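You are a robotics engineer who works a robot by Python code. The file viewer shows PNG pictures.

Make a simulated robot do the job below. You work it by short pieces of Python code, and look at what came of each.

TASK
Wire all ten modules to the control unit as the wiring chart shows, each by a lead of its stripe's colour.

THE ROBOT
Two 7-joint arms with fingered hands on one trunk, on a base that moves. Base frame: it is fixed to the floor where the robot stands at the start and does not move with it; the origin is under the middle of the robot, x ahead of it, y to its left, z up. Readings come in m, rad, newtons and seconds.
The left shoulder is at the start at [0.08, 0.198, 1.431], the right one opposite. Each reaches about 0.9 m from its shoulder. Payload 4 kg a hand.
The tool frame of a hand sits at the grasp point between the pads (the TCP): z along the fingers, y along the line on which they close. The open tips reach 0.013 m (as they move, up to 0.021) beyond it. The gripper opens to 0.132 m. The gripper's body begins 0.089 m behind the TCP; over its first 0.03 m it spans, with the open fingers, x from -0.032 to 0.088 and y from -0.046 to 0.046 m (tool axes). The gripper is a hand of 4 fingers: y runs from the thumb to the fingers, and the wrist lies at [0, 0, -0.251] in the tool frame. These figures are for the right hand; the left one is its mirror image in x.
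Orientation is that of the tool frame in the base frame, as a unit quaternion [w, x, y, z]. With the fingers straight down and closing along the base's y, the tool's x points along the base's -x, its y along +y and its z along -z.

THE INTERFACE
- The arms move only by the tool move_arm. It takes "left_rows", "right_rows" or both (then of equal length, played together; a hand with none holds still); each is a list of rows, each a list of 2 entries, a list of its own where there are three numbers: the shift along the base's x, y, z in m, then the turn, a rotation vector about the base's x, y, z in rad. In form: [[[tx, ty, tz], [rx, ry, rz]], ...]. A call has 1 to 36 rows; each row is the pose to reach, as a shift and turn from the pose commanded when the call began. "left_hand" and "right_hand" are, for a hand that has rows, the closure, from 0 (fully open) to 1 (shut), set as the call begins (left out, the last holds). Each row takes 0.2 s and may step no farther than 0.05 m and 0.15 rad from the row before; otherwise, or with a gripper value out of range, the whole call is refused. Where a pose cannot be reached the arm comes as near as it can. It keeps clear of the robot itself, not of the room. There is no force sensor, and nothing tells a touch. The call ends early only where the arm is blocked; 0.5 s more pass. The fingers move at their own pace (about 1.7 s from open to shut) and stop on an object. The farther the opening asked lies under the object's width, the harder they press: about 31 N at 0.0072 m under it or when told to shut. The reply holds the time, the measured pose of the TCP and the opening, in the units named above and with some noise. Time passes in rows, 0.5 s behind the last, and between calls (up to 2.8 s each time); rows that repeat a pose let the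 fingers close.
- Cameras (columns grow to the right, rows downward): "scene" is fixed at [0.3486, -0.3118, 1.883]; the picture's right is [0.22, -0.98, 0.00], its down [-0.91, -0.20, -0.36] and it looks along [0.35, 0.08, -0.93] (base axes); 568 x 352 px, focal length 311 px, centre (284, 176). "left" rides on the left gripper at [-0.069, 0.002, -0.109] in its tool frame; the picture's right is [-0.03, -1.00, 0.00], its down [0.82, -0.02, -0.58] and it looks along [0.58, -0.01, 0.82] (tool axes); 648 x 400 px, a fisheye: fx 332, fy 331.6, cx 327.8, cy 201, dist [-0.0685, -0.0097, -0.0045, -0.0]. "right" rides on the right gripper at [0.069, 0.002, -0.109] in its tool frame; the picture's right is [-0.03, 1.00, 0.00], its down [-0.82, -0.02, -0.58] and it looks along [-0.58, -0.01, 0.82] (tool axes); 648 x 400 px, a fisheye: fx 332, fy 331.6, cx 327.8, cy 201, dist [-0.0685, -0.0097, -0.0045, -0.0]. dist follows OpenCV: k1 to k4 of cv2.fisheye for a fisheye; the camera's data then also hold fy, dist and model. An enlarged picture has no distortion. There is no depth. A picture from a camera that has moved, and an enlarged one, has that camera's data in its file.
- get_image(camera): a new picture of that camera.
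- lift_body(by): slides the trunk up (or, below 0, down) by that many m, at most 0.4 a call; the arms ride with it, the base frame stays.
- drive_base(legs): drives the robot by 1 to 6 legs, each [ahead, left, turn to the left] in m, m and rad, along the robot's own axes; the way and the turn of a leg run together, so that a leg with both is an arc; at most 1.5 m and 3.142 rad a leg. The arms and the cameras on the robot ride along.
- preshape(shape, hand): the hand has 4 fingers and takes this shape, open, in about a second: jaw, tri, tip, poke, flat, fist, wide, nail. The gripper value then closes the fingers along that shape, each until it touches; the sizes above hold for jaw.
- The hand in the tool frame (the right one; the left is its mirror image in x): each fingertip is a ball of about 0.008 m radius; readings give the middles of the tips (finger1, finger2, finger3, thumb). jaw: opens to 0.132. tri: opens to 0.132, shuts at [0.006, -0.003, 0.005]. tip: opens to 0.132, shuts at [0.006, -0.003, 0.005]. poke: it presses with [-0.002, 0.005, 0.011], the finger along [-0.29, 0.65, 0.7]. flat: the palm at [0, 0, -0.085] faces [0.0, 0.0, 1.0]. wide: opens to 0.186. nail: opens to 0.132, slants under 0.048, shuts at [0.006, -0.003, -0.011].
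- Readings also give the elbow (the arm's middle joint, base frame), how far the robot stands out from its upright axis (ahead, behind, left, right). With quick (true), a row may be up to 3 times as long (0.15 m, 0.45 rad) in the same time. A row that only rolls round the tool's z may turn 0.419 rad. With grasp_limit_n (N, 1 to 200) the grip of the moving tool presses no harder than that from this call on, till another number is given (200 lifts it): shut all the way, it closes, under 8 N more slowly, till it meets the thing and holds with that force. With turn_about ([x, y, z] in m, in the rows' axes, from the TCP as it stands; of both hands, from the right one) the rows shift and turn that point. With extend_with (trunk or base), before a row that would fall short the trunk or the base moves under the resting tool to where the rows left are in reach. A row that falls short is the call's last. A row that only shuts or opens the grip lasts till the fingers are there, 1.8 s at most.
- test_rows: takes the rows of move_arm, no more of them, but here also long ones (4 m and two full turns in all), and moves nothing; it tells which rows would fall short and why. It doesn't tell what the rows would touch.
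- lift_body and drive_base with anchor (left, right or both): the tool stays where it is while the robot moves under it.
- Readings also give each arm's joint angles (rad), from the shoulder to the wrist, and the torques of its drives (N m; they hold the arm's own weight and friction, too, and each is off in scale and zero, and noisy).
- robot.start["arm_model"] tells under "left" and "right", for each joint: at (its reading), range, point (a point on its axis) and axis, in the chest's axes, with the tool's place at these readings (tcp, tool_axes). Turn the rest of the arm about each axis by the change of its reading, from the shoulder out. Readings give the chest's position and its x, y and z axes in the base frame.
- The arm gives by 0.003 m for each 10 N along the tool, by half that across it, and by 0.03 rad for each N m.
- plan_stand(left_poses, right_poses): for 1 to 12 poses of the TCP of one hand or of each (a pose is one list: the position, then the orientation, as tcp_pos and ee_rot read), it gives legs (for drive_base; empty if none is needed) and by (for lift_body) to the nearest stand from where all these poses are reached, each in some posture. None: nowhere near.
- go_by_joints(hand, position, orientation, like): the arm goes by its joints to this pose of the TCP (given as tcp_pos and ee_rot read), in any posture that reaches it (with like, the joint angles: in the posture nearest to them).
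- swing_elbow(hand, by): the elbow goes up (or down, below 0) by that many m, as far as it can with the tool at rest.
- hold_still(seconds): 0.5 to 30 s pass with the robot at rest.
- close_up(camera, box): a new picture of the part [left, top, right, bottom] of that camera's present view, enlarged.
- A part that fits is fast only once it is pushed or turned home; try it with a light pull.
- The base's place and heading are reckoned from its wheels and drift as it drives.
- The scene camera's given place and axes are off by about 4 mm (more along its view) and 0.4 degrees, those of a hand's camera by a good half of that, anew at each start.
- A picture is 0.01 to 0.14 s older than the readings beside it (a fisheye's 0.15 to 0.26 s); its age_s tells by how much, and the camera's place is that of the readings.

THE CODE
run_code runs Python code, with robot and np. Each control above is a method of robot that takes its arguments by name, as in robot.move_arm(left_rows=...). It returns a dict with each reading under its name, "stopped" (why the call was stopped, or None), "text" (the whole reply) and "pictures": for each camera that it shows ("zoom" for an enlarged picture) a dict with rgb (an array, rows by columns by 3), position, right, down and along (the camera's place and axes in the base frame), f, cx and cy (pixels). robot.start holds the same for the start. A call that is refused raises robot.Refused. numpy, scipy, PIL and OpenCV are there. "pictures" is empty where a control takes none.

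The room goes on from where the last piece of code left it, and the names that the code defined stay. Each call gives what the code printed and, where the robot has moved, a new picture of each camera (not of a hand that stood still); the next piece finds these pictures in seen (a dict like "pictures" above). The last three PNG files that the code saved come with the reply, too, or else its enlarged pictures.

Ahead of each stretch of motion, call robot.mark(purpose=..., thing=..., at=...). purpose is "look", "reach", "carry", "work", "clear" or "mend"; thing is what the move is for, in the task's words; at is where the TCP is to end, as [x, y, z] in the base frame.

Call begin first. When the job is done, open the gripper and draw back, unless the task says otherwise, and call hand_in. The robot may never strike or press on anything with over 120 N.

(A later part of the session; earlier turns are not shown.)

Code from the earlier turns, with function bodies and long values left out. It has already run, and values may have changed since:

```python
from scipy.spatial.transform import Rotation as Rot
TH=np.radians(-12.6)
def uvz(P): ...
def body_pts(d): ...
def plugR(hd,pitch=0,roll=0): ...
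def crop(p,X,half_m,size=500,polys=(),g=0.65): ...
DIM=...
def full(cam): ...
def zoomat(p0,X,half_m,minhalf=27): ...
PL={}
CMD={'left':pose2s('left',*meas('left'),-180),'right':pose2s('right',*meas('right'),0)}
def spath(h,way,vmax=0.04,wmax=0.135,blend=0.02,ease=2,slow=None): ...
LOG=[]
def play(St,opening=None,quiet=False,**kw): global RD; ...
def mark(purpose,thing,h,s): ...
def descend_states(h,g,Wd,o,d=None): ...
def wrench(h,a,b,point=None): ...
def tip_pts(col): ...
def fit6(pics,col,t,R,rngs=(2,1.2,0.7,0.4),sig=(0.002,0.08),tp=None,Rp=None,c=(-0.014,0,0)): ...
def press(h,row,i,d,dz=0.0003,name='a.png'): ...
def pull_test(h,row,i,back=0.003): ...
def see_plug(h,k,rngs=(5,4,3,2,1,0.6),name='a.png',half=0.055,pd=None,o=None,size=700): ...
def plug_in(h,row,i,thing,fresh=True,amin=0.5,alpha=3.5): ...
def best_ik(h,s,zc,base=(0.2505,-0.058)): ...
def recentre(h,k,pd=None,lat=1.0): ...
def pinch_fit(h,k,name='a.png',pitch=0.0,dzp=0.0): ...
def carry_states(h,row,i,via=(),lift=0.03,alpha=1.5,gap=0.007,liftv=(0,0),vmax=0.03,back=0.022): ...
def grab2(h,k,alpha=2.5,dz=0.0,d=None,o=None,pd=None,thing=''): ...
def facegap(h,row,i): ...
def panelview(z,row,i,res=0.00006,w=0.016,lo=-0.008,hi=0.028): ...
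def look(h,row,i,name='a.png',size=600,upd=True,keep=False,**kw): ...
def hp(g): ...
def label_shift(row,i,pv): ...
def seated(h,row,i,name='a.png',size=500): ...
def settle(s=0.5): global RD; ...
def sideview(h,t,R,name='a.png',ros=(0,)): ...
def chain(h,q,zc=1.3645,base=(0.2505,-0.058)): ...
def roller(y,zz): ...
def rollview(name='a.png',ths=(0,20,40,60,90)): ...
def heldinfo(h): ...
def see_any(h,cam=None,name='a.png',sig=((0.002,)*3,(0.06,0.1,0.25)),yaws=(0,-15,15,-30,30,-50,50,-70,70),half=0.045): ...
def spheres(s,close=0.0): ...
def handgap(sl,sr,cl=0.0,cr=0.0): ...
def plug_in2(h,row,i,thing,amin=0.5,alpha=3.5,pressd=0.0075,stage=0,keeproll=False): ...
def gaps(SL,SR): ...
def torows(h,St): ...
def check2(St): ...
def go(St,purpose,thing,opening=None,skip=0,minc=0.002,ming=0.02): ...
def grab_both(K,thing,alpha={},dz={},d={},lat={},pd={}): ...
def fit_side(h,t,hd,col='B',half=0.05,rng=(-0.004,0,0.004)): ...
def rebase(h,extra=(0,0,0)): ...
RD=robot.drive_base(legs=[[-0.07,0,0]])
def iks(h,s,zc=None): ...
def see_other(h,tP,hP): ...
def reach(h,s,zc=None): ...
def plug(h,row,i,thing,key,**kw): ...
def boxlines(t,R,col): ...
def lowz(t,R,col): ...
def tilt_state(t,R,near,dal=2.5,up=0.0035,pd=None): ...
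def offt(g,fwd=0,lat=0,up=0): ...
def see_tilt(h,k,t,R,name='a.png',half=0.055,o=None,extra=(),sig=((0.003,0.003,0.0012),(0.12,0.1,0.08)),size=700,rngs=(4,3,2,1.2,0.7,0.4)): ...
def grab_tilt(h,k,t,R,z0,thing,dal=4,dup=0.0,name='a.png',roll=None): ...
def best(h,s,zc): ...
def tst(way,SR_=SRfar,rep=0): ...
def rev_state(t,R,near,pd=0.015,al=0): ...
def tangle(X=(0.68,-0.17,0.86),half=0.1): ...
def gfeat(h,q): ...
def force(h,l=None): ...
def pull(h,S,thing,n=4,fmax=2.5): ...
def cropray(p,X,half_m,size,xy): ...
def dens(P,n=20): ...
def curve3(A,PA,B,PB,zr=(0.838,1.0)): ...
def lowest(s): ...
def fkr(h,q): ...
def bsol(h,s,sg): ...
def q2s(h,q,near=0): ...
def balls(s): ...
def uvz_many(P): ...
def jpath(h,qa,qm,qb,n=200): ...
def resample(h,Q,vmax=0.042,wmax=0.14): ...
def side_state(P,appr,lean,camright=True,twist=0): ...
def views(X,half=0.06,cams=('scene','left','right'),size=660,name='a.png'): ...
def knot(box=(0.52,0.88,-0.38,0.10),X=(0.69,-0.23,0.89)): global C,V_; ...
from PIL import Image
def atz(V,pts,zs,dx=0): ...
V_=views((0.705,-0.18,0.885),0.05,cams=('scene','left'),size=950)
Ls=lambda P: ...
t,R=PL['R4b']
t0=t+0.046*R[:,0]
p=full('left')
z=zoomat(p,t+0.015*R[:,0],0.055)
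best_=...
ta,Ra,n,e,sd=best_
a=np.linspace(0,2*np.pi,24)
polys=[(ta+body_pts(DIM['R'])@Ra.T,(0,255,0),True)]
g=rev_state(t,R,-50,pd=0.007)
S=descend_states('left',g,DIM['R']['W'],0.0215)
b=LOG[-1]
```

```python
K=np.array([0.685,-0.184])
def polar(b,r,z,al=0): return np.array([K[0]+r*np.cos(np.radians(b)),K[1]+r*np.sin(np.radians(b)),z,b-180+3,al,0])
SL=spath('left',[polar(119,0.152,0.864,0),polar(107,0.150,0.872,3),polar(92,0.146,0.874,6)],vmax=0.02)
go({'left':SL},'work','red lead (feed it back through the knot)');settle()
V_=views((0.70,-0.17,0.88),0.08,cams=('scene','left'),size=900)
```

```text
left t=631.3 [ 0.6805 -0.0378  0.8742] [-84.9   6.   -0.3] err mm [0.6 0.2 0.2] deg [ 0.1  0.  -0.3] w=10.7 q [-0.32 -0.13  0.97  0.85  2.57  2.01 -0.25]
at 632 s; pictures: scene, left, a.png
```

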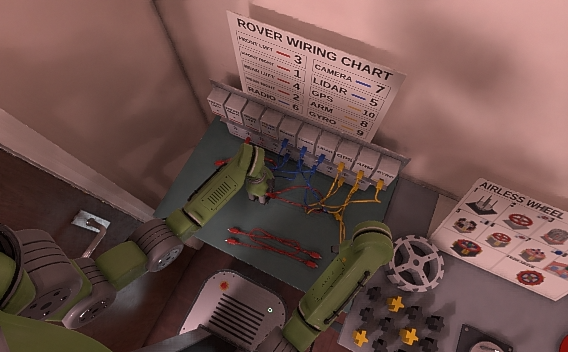

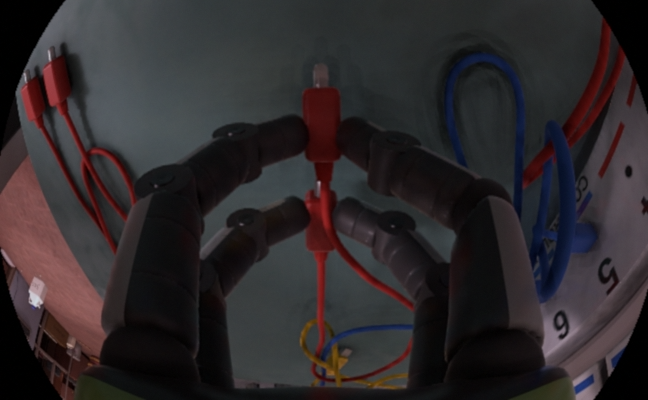

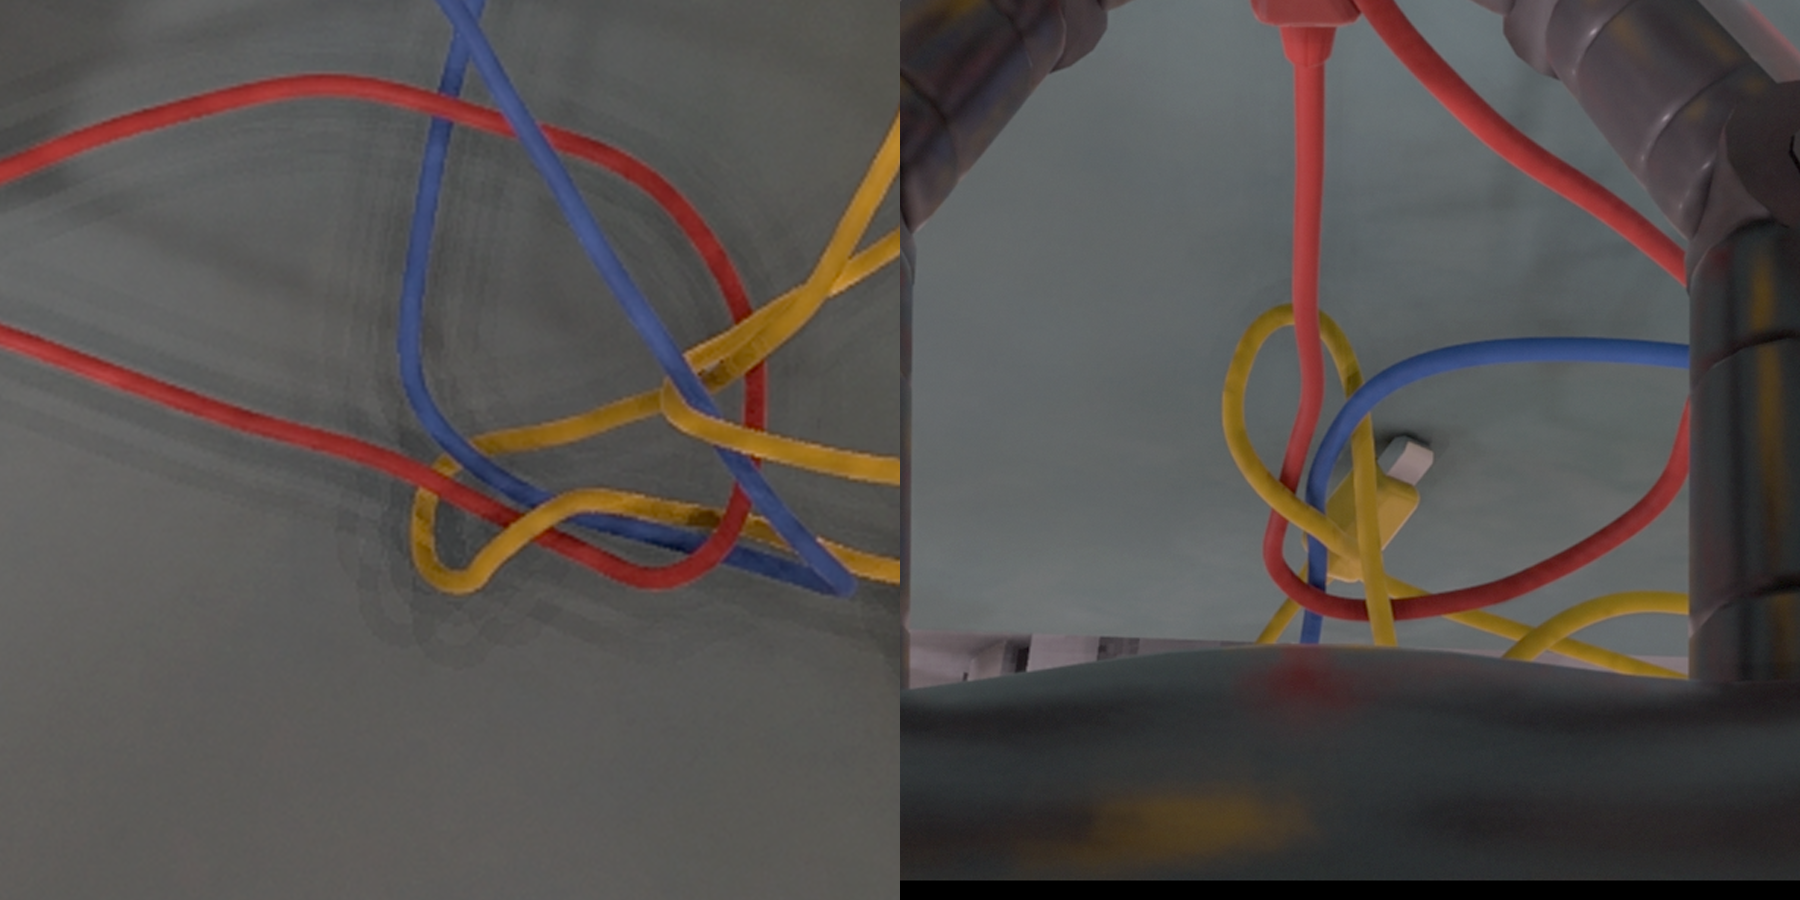

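```python
K=np.array([0.684,-0.178])
SL=spath('left',[polar(83,0.128,0.869,6),polar(76,0.103,0.867,6)-[0,0,0,3,0,0]],vmax=0.012)
go({'left':SL},'work','red lead (feed it back through the knot)');settle()
V_=views((0.70,-0.185,0.88),0.08,cams=('scene','left'),size=900)
```

```text
left t=633.7 [ 0.7089 -0.0782  0.8661] [-103.9    5.8    0.3] err mm [ 0.  -0.1 -0.9] deg [ 0.1 -0.2  0.3] w=10.7 q [-0.37  0.13  0.82  0.65  2.62  1.92 -0.49]
at 635 s; pictures: scene, left, a.png
```

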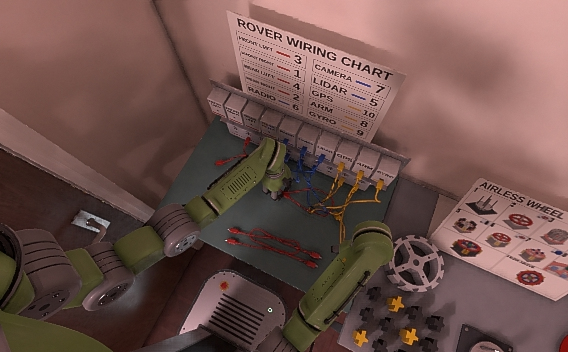

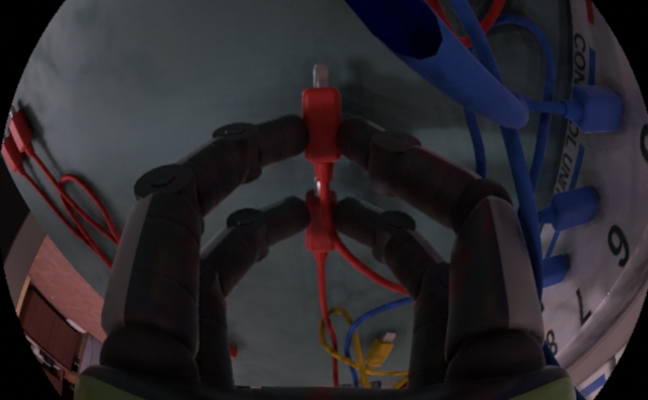

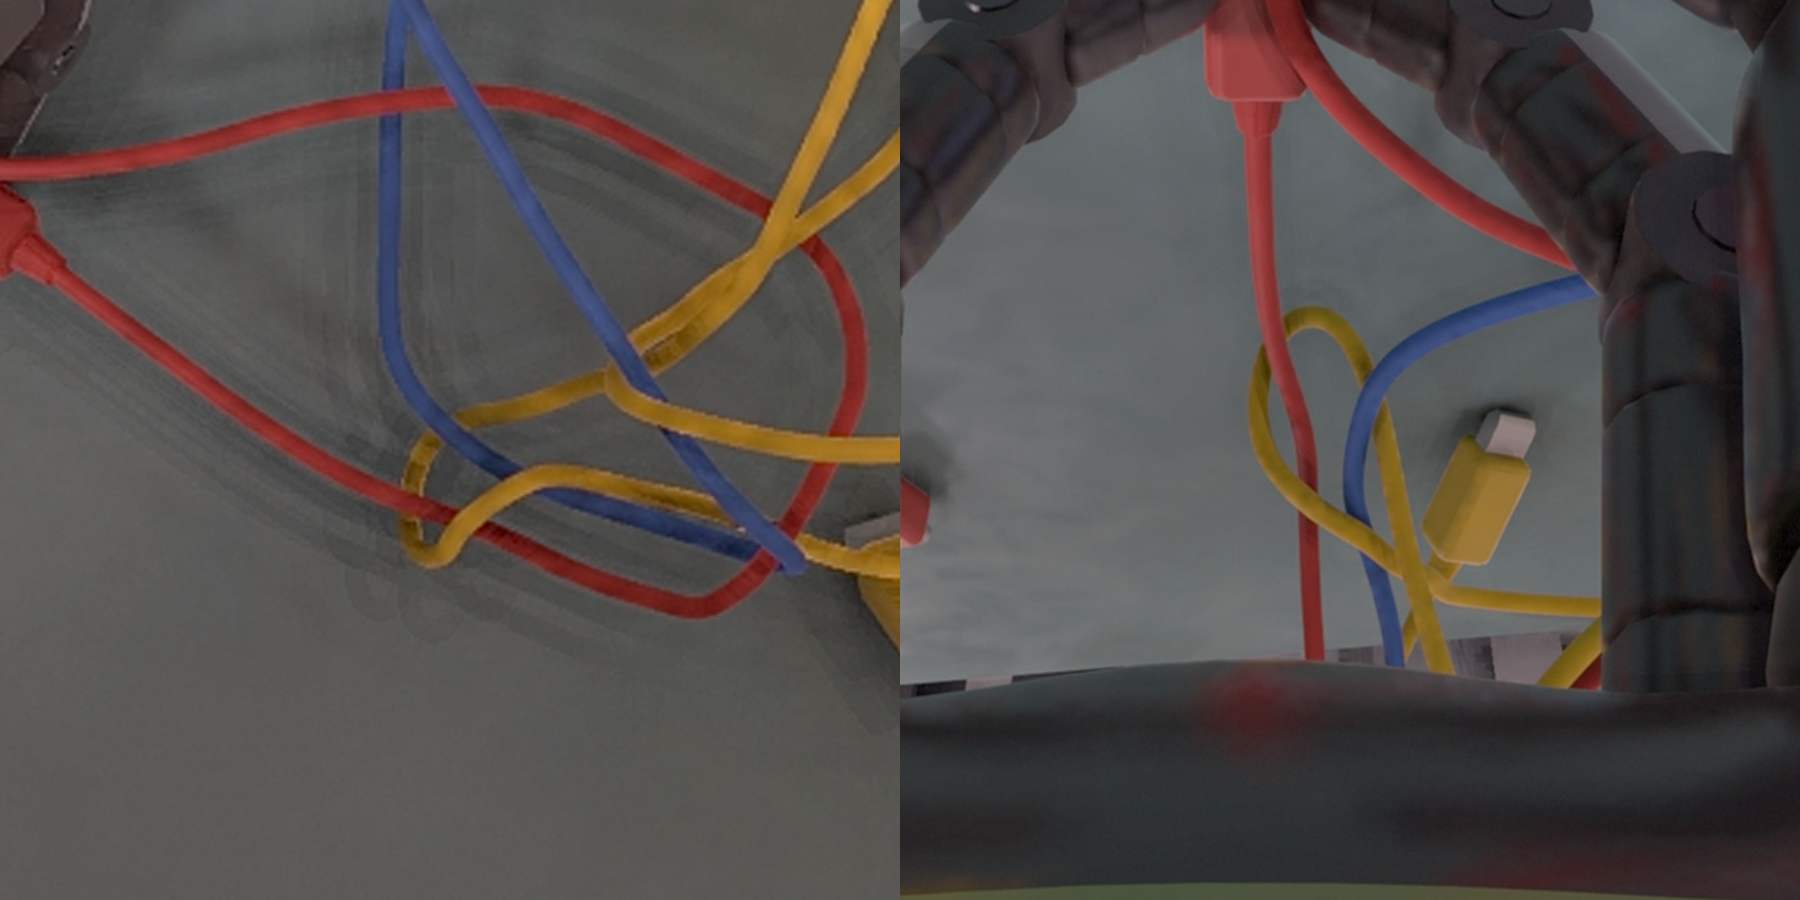

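```python
Ls=lambda P:[(x-900,y) for x,y in P]
print('R4');c=curve3(V_['scene'],[(150,345),(300,455),(410,505),(500,540),(600,580),(650,598),(690,607)],V_['left'],Ls([(1258,140),(1262,250),(1278,350),(1300,430),(1308,520),(1312,600),(1315,660)]))
print('B3');d=curve3(V_['scene'],[(395,360),(440,425),(500,470),(600,510),(700,537),(750,550)],V_['left'],Ls([(1595,285),(1480,315),(1400,360),(1365,410),(1353,480),(1365,550),(1385,610),(1393,665)]))
print('Y3');d=curve3(V_['scene'],[(420,460),(410,520),(428,557),(460,525),(510,485),(570,472),(700,505)],V_['left'],Ls([(1440,670),(1410,560),(1385,430),(1360,365),(1320,315),(1285,325),(1260,380),(1265,450),(1320,515),(1390,555),(1450,595),(1600,605)]))
atz(V_['scene'],[(690,607),(740,592),(790,530),(850,400),(800,565)],(0.87,0.885,0.90))
print(force('left'))
```

```text
R4
   (150, 345) [array([ 0.697 , -0.1279,  0.8712])]
   (300, 455) [array([ 0.6914, -0.1604,  0.8657])]
   (410, 505) [array([ 0.6902, -0.1823,  0.8708])]
   (500, 540) [array([ 0.689 , -0.1997,  0.8789])]
   (600, 580) [array([ 0.6862, -0.2186,  0.8924])]
   (650, 598) []
   (690, 607) []
B3
   (395, 360) [array([ 0.7133, -0.1691,  0.8721]), array([ 0.7041, -0.1709,  0.9029])]
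   (440, 425) [array([ 0.7054, -0.1813,  0.8729]), array([ 0.701 , -0.1821,  0.8883])]
   (500, 470) [array([ 0.7045, -0.1941,  0.8656]), array([ 0.6993, -0.1947,  0.8837])]
   (600, 510) [array([ 0.7109, -0.2131,  0.8478]), array([ 0.6986, -0.2136,  0.8895])]
   (700, 537) [array([ 0.699 , -0.2313,  0.8987])]
   (750, 550) []
Y3
   (420, 460) [array([ 0.7009, -0.1803,  0.8632]), array([ 0.6932, -0.1815,  0.8897])]
   (410, 520) [array([ 0.692 , -0.1828,  0.8552]), array([ 0.6851, -0.1838,  0.8792])]
   (428, 557) [array([ 0.6875, -0.1884,  0.8531]), array([ 0.6832, -0.189 ,  0.8694])]
   (460, 525) [array([ 0.6959, -0.1912,  0.852 ]), array([ 0.6877, -0.1922,  0.881 ])]
   (510, 485) [array([ 0.7031, -0.1969,  0.865 ]), array([ 0.6961, -0.1975,  0.8881])]
   (570, 472) [array([ 0.7055, -0.206 ,  0.8799]), array([ 0.7023, -0.2061,  0.8896])]
   (700, 505) [array([ 0.7062, -0.2291,  0.8931]), array([ 0.7075, -0.2291,  0.887 ])]
(690, 607) [(np.float64(0.6948), np.float64(-0.2348), np.float64(0.87)), (np.float64(0.6907), np.float64(-0.2347), np.float64(0.885)), (np.float64(0.6865), np.float64(-0.2346), np.float64(0.9))]
(740, 592) [(np.float64(0.7011), np.float64(-0.2417), np.float64(0.87)), (np.float64(0.6969), np.float64(-0.2415), np.float64(0.885)), (np.float64(0.6927), np.float64(-0.2413), np.float64(0.9))]
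(790, 530) [(np.float64(0.7154), np.float64(-0.2454), np.float64(0.87)), (np.float64(0.711), np.float64(-0.2451), np.float64(0.885)), (np.float64(0.7065), np.float64(-0.2449), np.float64(0.9))]
(850, 400) [(np.float64(0.7423), np.float64(-0.2459), np.float64(0.87)), (np.float64(0.7374), np.float64(-0.2456), np.float64(0.885)), (np.float64(0.7326), np.float64(-0.2454), np.float64(0.9))]
(800, 565) [(np.float64(0.7103), np.float64(-0.2495), np.float64(0.87)), (np.float64(0.7059), np.float64(-0.2492), np.float64(0.885)), (np.float64(0.7016), np.float64(-0.2488), np.float64(0.9))]
[ 0.7 -0.8  0.7]
at 635 s; pictures: none, as the robot has not moved
```

```python
pre=np.array([0.676,-0.224,0.925,93,0,-12])
SR=spath('right',[[0.63,-0.28,0.975,60,0,-5],pre+[-0.004,-0.005,0.022,-3,0,0],pre],vmax=0.03)
print(len(SR));go({'right':SR},'reach','red lead (its U on the right of the knot)',{'right':0.018});settle()
V_=views((0.69,-0.215,0.895),0.05,cams=('scene','left','right'),size=660)
```

```text
11
right t=640.9 [ 0.6754 -0.223   0.925 ] [ 92.7  -0.3 -12. ] err mm [-0.6  1.   0. ] deg [-0.3 -0.3 -0. ] w=16.9 q [-0.03 -0.5   1.18  1.17  2.48  2.   -0.68]
at 643 s; pictures: scene, right, a.png
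```

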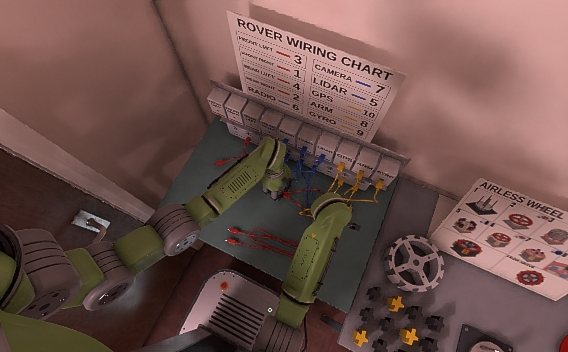

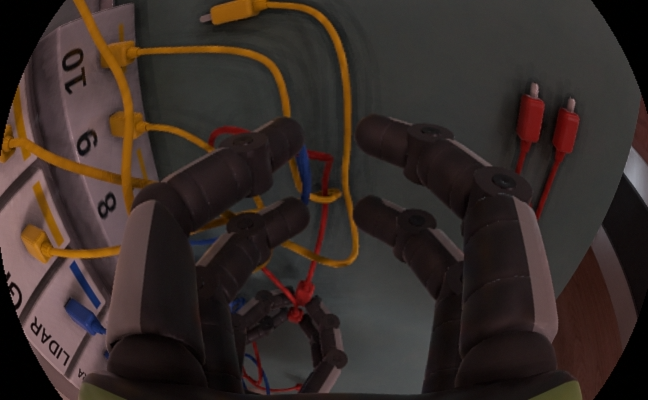

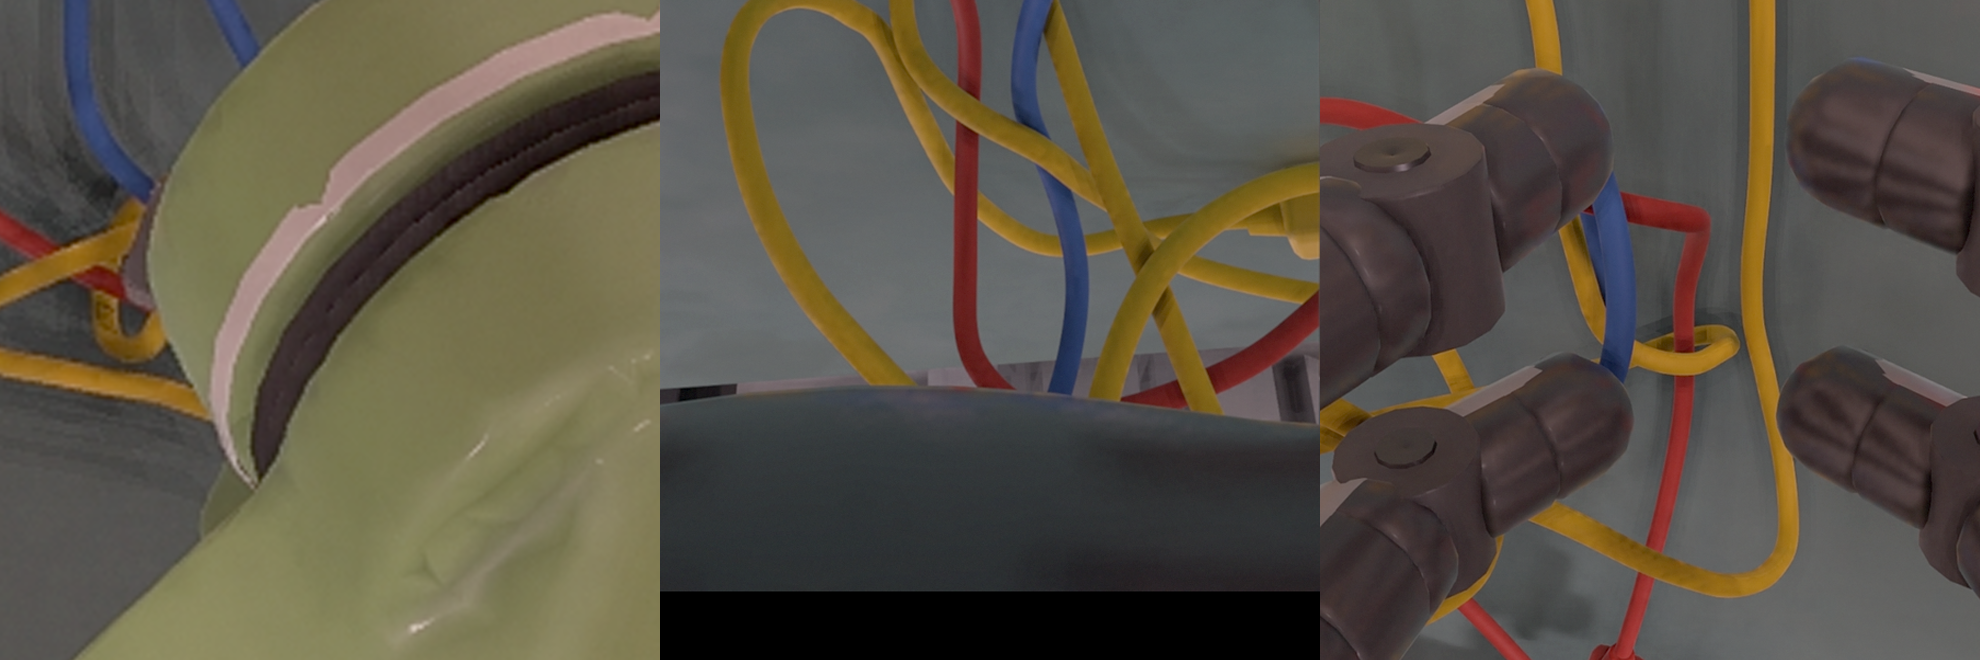

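```python
SR=spath('right',[[0.655,-0.262,0.945,85,0,-8],[0.655,-0.275,1.0,85,0,-5]],vmax=0.025)
go({'right':SR},'mend','ARM lead (loop swept toward the knot)');settle()
V_=views((0.68,-0.24,0.895),0.11,cams=('scene','left','right'),size=660)
```

```text
right t=647.8 [ 0.6543 -0.2753  0.9992] [85.2 -0.6 -5.3] err mm [-0.7 -0.3 -0.8] deg [ 0.2 -0.6 -0.3] w=16.9 q [ 0.09 -0.53  1.47  1.04  2.22  2.41 -0.93]
at 649 s; pictures: scene, right, a.png
```

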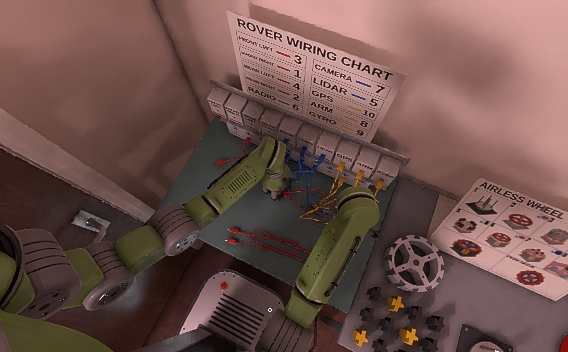

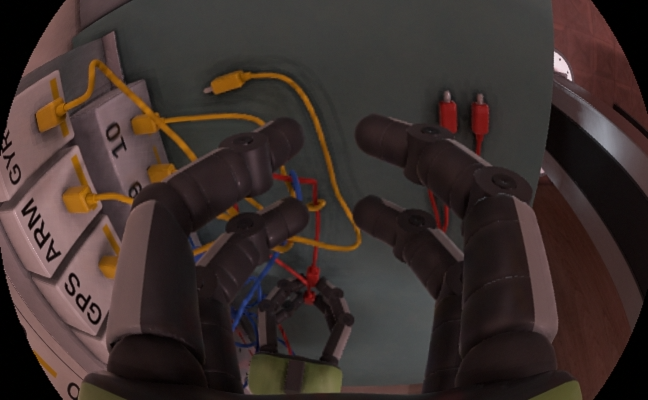

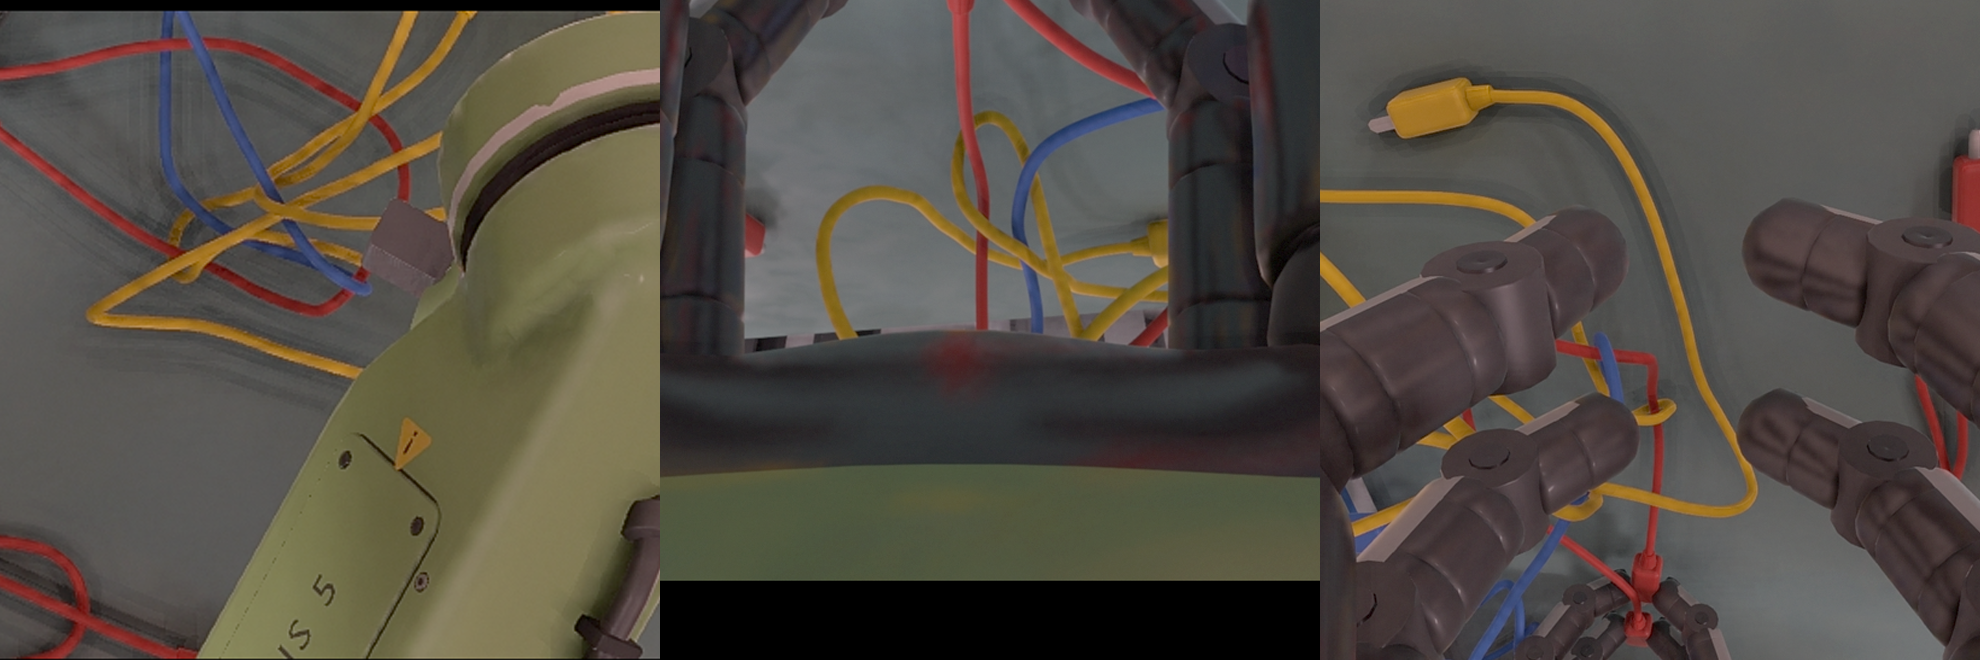

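```python
sh=lambda P,dx:[(x-dx,y) for x,y in P]
c=curve3(V_['scene'],[(270,207),(200,247),(140,280),(105,302),(95,317),(120,323),(180,324),(250,342),(340,370)],V_['right'],sh([(1600,495),(1650,502),(1700,510),(1735,510),(1752,490),(1745,455),(1715,405),(1690,350),(1672,280),(1650,210),(1610,135),(1560,100)],1320))
c=curve3(V_['scene'],[(140,280),(105,302),(95,317),(120,323),(180,324),(250,342),(340,370)],V_['left'],sh([(850,335),(830,295),(823,245),(840,205),(880,190),(930,215),(980,250),(1040,265),(1150,250)],660))
```

```text
(270, 207) []
   (200, 247) [array([ 0.6788, -0.1909,  0.9265])]
   (140, 280) [array([ 0.6631, -0.1772,  0.9153])]
   (105, 302) [array([ 0.6542, -0.1692,  0.9042])]
   (95, 317) [array([ 0.6503, -0.1677,  0.8954]), array([ 0.6608, -0.165 ,  0.8502])]
   (120, 323) [array([ 0.6496, -0.1766,  0.9055]), array([ 0.6596, -0.1744,  0.8628])]
   (180, 324) [array([ 0.6512, -0.1956,  0.932 ])]
   (250, 342) [array([ 0.6491, -0.2185,  0.9568])]
   (340, 370) [array([ 0.6456, -0.2467,  0.9859]), array([ 0.6545, -0.2474,  0.951 ]), array([ 0.671 , -0.2486,  0.8871])]
   (140, 280) [array([ 0.6715, -0.1753,  0.8817])]
   (105, 302) [array([ 0.6533, -0.1694,  0.9074]), array([ 0.6597, -0.1676,  0.8802])]
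   (95, 317) [array([ 0.6496, -0.168 ,  0.898 ]), array([ 0.653 , -0.1669,  0.8825])]
   (120, 323) [array([ 0.6498, -0.1767,  0.9045]), array([ 0.6562, -0.1751,  0.8768])]
   (180, 324) [array([ 0.6653, -0.1934,  0.8731])]
   (250, 342) [array([ 0.6706, -0.2174,  0.8703])]
   (340, 370) [array([ 0.6762, -0.249 ,  0.8666])]
at 649 s; pictures: none, as the robot has not moved
```

```python
g=np.array([0.659,-0.179,0.897,80,0,0])
SR=spath('right',[[0.655,-0.22,0.995,82,0,-2],g+[0,-0.002,0.065,0,0,0],g+[0,0,0.03,0,0,0],g],vmax=0.025,blend=0.012)
print(gaps([CMD['left']],SR))
if go({'right':SR},'mend','ARM lead (loop swept toward the knot)',{'right':0.028},ming=0.012):
    play({'right':[g]},{'right':0.0})
    V_=views((0.67,-0.19,0.90),0.06,cams=('left','right'),size=800)
```

```text
0.0673
right t=651.2 [ 0.6577 -0.1783  0.8966] [80.2 -0.5 -0.3] err mm [-1.3  0.7 -0.4] deg [ 0.2 -0.5 -0.3] w=26.6 q [-0.16 -0.33  1.08  1.03  2.34  2.22 -0.47]
right t=652.8 [ 0.6577 -0.1785  0.8968] [80.2 -0.4 -0.3] err mm [-1.3  0.5 -0.2] deg [ 0.2 -0.4 -0.3] w=0.2 q [-0.16 -0.33  1.08  1.03  2.34  2.22 -0.47]
at 654 s; pictures: scene, right, a.png
```

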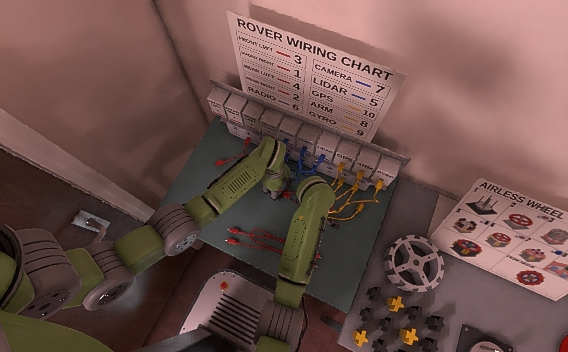

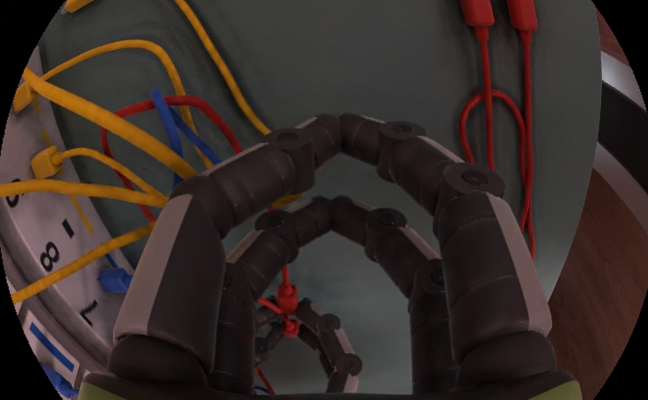

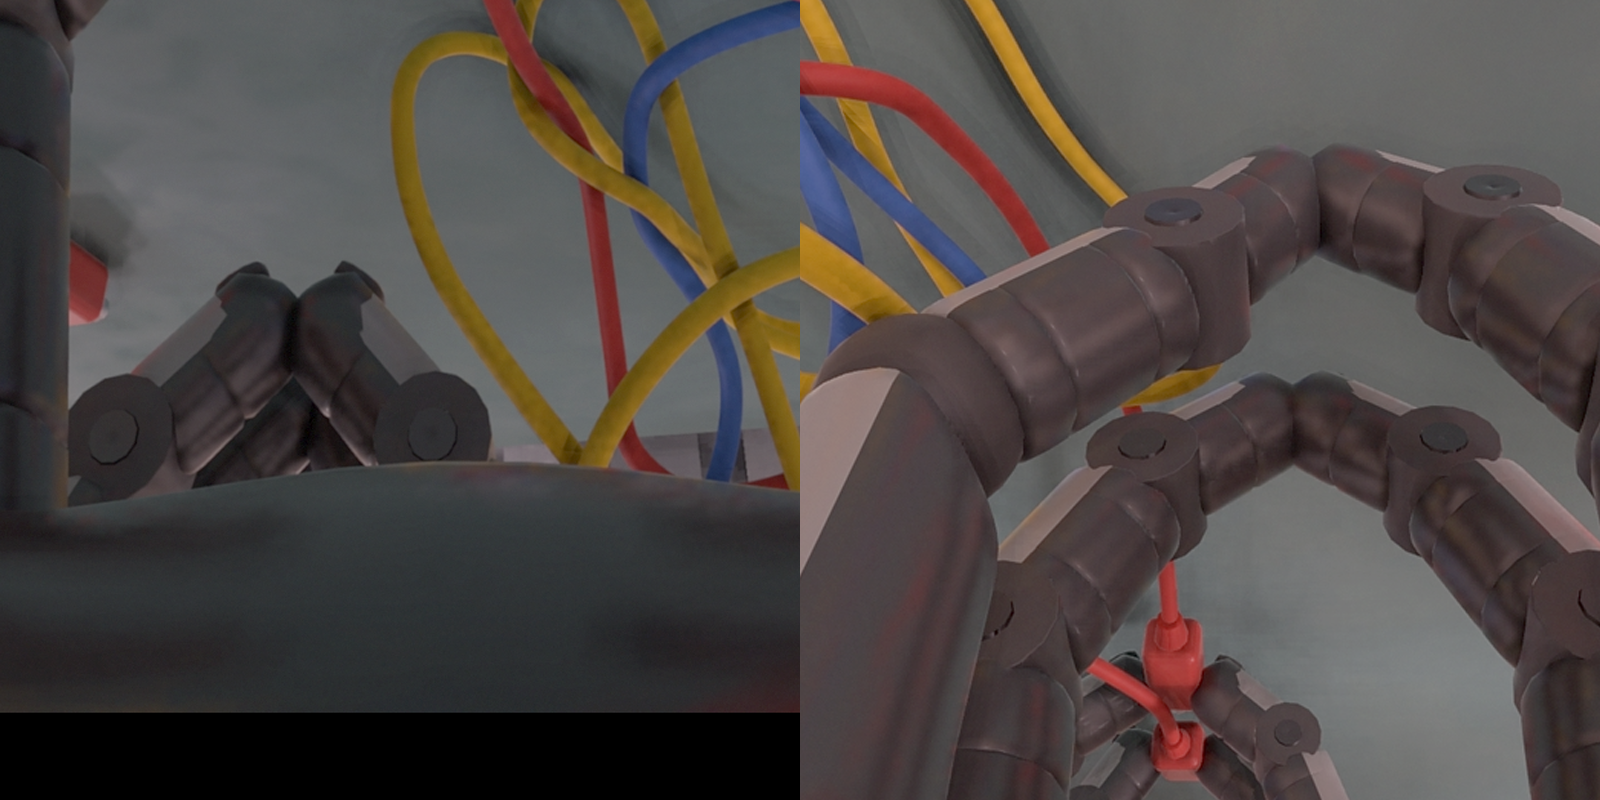

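```python
SR=spath('right',[[0.645,-0.185,0.95,80,0,0],[0.64,-0.25,1.0,60,0,0],[0.68,-0.345,0.98,20,0,0],[0.70,-0.35,0.915,12,0,0]],vmax=0.035)
print(len(SR));go({'right':SR},'mend','ARM lead (loop swept toward the knot)',{'right':0.024});settle()
V_=views((0.725,-0.34,0.85),0.06,cams=('right',),size=800);V2=views((0.70,-0.20,0.88),0.10,cams=('scene','left'),size=800,name='b.png')
```

```text
13
right t=658.7 [ 0.698  -0.3505  0.9138] [12.1 -0.5 -0.2] err mm [-2.  -0.5 -1.2] deg [ 0.1 -0.5 -0.2] w=24.1 q [ 0.23 -0.12  0.9   1.07  2.25  2.37  0.24]
at 661 s; pictures: scene, right, a.png, b.png
```

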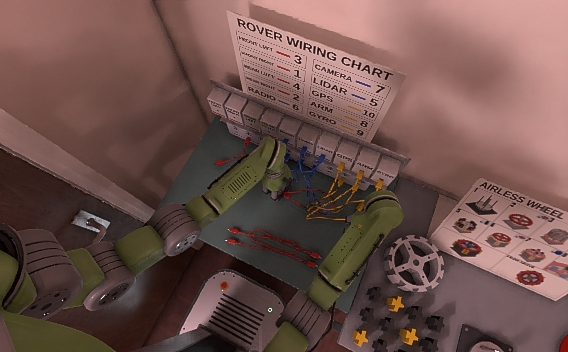

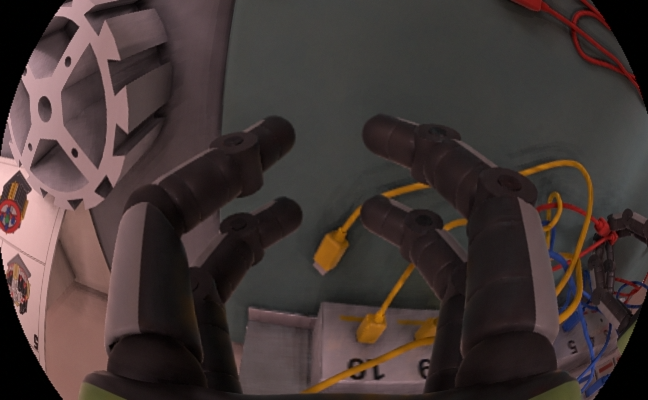

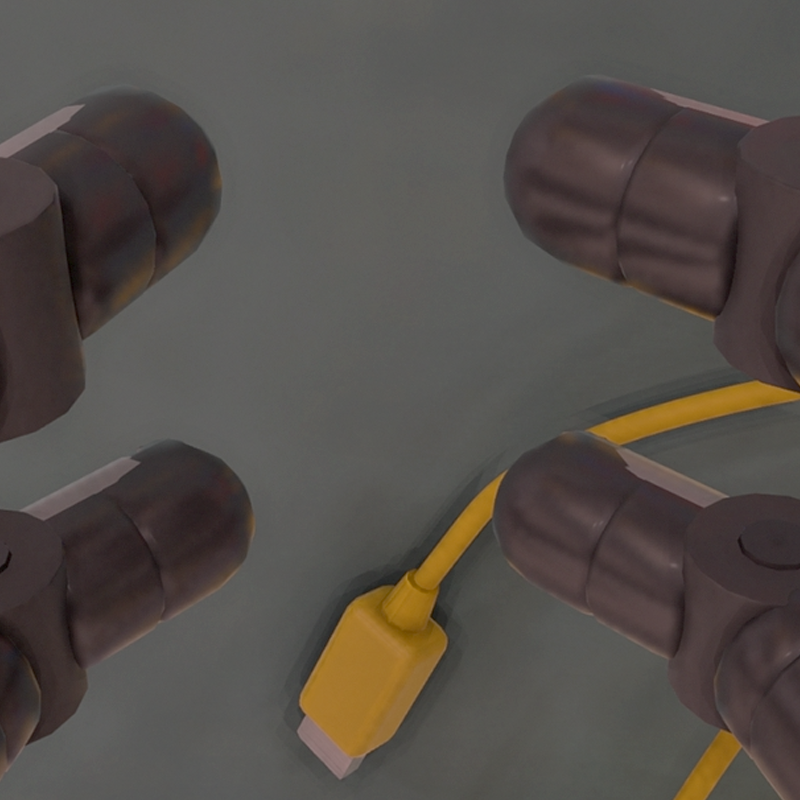

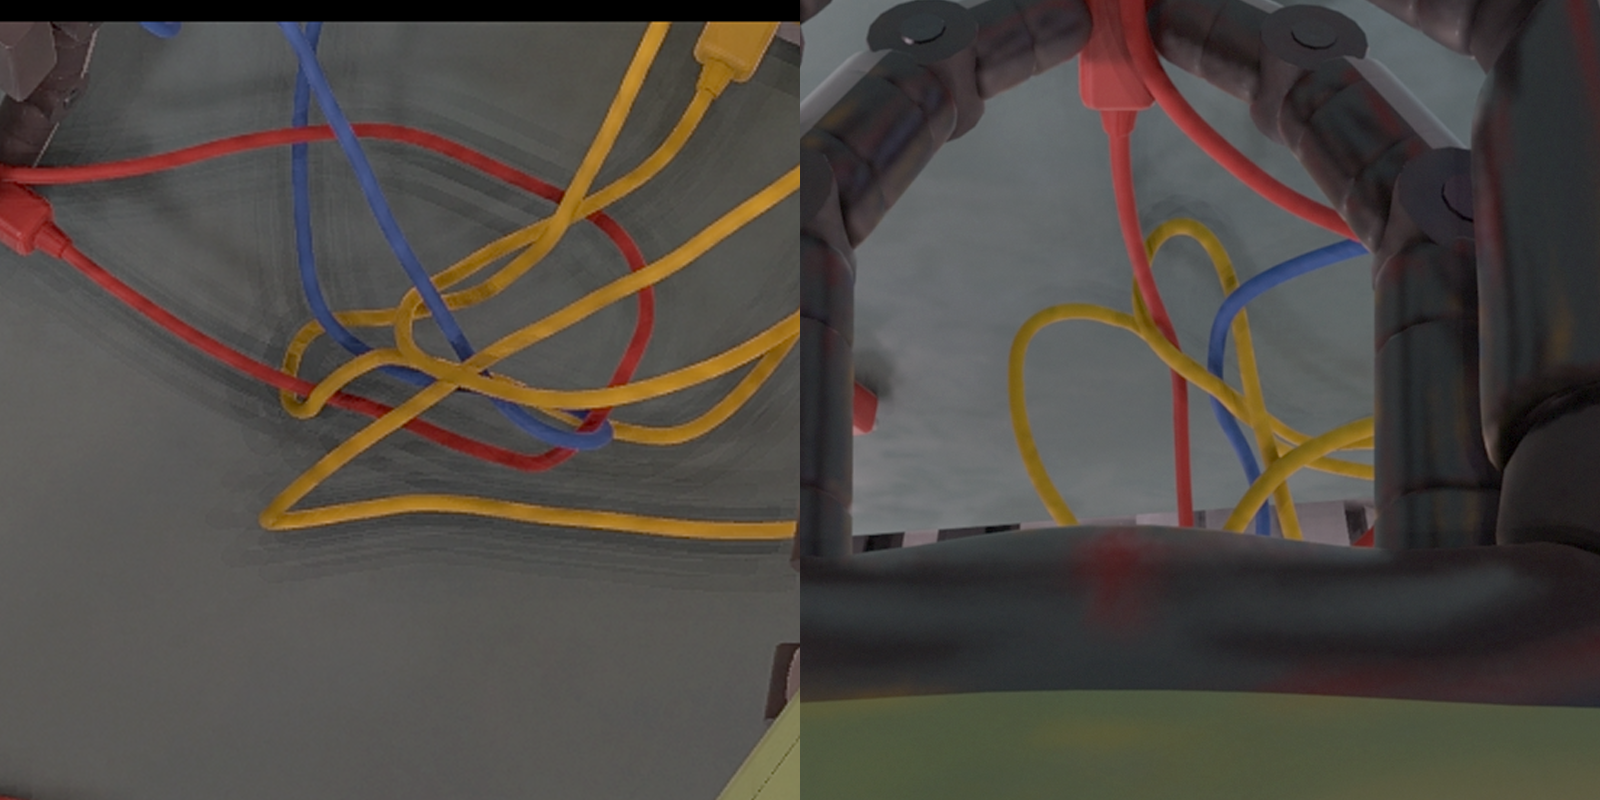

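```python
z,X,half,size=V_['right']
o,d=cropray(z,X,half,size,(335,735));tf=o+d*(0.8475-o[2])/d[2];o,d=cropray(z,X,half,size,(405,620));tr=o+d*(0.8475-o[2])/d[2]
hd=np.degrees(np.arctan2(*(uvz(tf)-uvz(tr))[[1,0]]));print(uvz(tf),uvz(tr),hd)
p=full('right');zz=zoomat(p,0.5*(tf+tr),0.035);res=[]
for ro in (0,20,-20,40,-40):
    o=fit6([zz],'Y',tf,plugR(TH+np.radians(hd),0,np.radians(ro)),(4,3,2,1.2,0.7,0.4),(0.003,0.25));res.append(o)
    print(ro,uvz(o[0]).round(4),np.round(Rot.from_matrix(plugR(TH).T@o[1]).as_euler('ZYX',degrees=True),1),o[2],round(o[3],2),'low',lowz(o[0],o[1],'Y'))
o=max(res,key=lambda o:o[2]);tY,RY=o[:2]
Image.fromarray(crop(zz,0.5*(tf+tr),0.035,700,[(tY+body_pts(DIM['Y'])@RY.T,(0,255,0),True),(tY+tip_pts('Y')@RY.T,(0,255,255),True)])).save('a.png')
```

```text
[ 0.7998 -0.3363  0.8475] [ 0.7701 -0.3296  0.8475] -12.745814252095018
0 [ 0.7973 -0.3362  0.846 ] [-11.3   6.2   2. ] 30 2.04 low 0.8396185666759223
20 [ 0.7942 -0.3361  0.8497] [-10.7   1.5  42.1] 90 0.44 low 0.8409085150928715
-20 [ 0.7958 -0.3362  0.8487] [-12.   -1.1 -24.6] 61 0.33 low 0.8400280415952426
40 [ 0.7943 -0.3361  0.8497] [-10.7   1.4  42.2] 90 0.43 low 0.8408577190159363
-40 [ 0.7956 -0.3362  0.8489] [-11.8  -0.7 -25.4] 61 0.31 low 0.8403164061671713
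at 664 s; pictures: a.png
```

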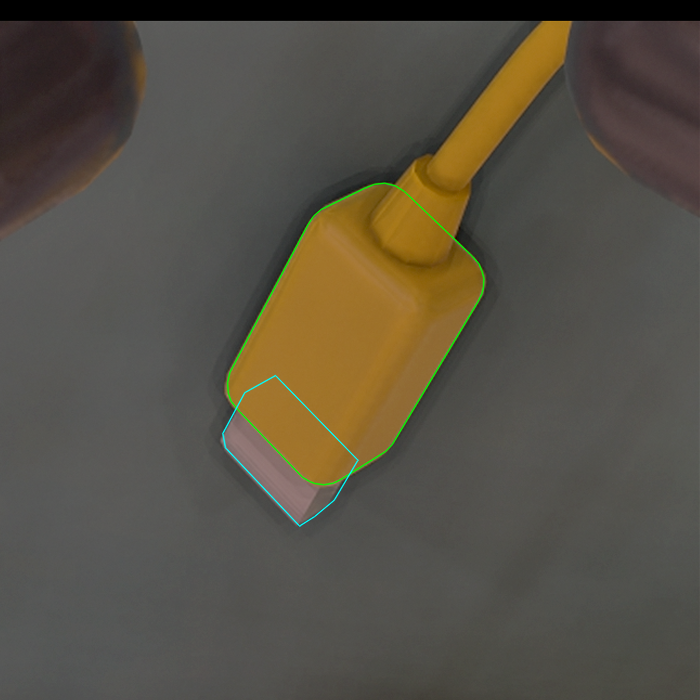

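```python
P=uvz(tY-0.021*RY[:,0]);g=np.array([P[0]+0.001,P[1],0.8535,-11,6,6])
SR=spath('right',[g+[-0.012,0.002,0.024,0,0,0],g+[0,0,0.008,0,0,0],g],vmax=0.02,blend=0.008,slow=(0.008,0.005));b=LOG[-1]
if go({'right':SR},'mend','ARM lead (draw it out to the front right)',{'right':0.028}):
    print(force('right'));play({'right':[g]*4},{'right':0.008});print((np.array(RD['right_fingertips'])[:,1]*1000).round(1))
    V_=views((0.775,-0.332,0.85),0.04,cams=('right',),size=700)
```

```text
right t=669.2 [ 0.7741 -0.3316  0.8545] [-10.7   5.5   5.6] err mm [-0.5  0.6  1. ] deg [ 0.3 -0.5 -0.4] w=27.9 q [0.2  0.18 0.5  1.   2.61 1.94 0.93]
[ 3.1  0.8 -4.8]
right t=670.9 [ 0.7737 -0.3325  0.8535] [-10.8   5.6   5.7] err mm [-0.9 -0.2  0. ] deg [ 0.2 -0.4 -0.3] w=9.8 q [0.2  0.18 0.5  1.01 2.62 1.93 0.93]
[  9.3  15.4 -13.4  -8.8]
at 671 s; pictures: scene, right, a.png
```

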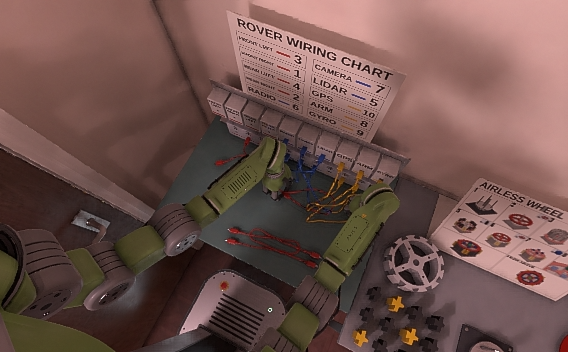

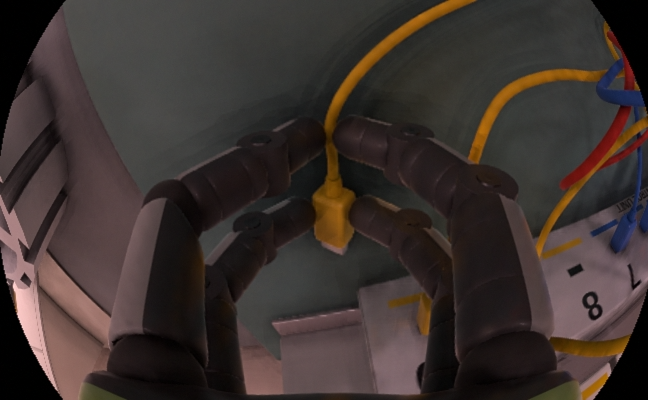

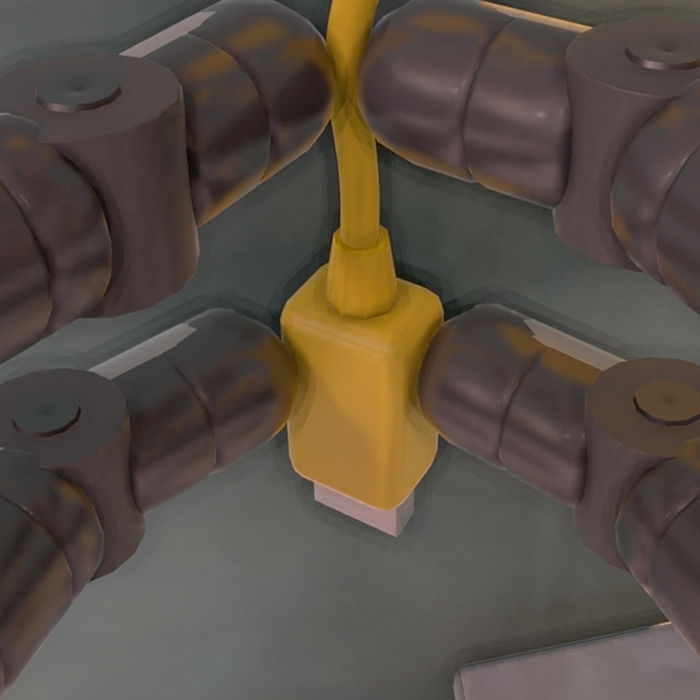

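```python
SR=spath('right',[[0.755,-0.337,0.878,-8,4,4],[0.66,-0.385,0.90,30,0,0],[0.56,-0.42,0.905,65,0,0],[0.50,-0.425,0.905,90,0,0]],vmax=0.03)
ok=pull('right',SR,'ARM lead (draw it out to the front right)',n=6,fmax=3.5)
V2=views((0.66,-0.27,0.88),0.19,cams=('scene',),size=900,name='b.png')
```

```text
[ 0.678 -0.376  0.896] [-0.5  0.  -0.4] [0.1 0.1 1.7]
[ 0.556 -0.42   0.905] [-1.5 -0.2  0.1] [ 0.4 -0.2  1.5]
STOPPED stopped in row 4 (right hand): the arm was blocked (arm near the robot's body); the commanded pose is now the measured one
time: 679.8
left_tcp_pos: [0.6838, -0.2161, 0.8693]
left_ee_rot: [-0.047, -0.527, 0.848, -0.026]
left_width: 0.0107
left_shape: tip
left_fingertips: [[-0.0182, 0.0119, 0.0053], [0.0182, 0.0118, 0.0034], [0.0179, -0.011, 0.0044], [-0.0184, -0.0112, 0.0032]]
left_joint angles: [-0.367, 0.133, 0.85, 0.62, 2.62, 1.937, -0.496]
left_joint torques: [-0.36, 13.48, 13.67, 5.15, -0.11, 0.18, 0.05]
left_elbow: [0.4407, -0.0197, 1.1489]
right_tcp_pos: [0.3984, -0.5408, 0.9098]
right_ee_rot: [-0.003, -0.606, 0.796, -0.002]
right_width: 0.0074
right_shape: jaw
right_fingertips: [[0.0181, 0.0107, 0.0044], [-0.0177, 0.0124, 0.0045], [-0.0183, -0.0115, 0.0059], [0.0191, -0.0118, 0.005]]
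right_joint angles: [0.654, -0.71, 1.196, 1.347, 2.288, 2.313, -1.456]
right_joint torques: [1.36, 3.74, 10.99, 7.39, 0.01, 0.08, 0.0]
right_elbow: [0.2044, -0.3036, 1.1161]
right joints allow a turn about the tool's z of: [4.887, -0.175]
trunk travel left (down, up): [-0.787, 0.053]
robot x, y, heading: [0.1668, -0.0963, -0.221]
stands out: [0.593, 0.275, 0.285, 0.479]
chest position: [0.169, -0.097, 1.3781]
chest axes: [[0.9753, -0.221, -0.0025], [0.221, 0.9753, 0.0007], [0.0023, -0.0012, 1.0]]
stopped in row 4 (right hand): the arm was blocked (arm near the robot's body); the commanded pose is now the measured one
at 680 s; pictures: scene, right, b.png
```

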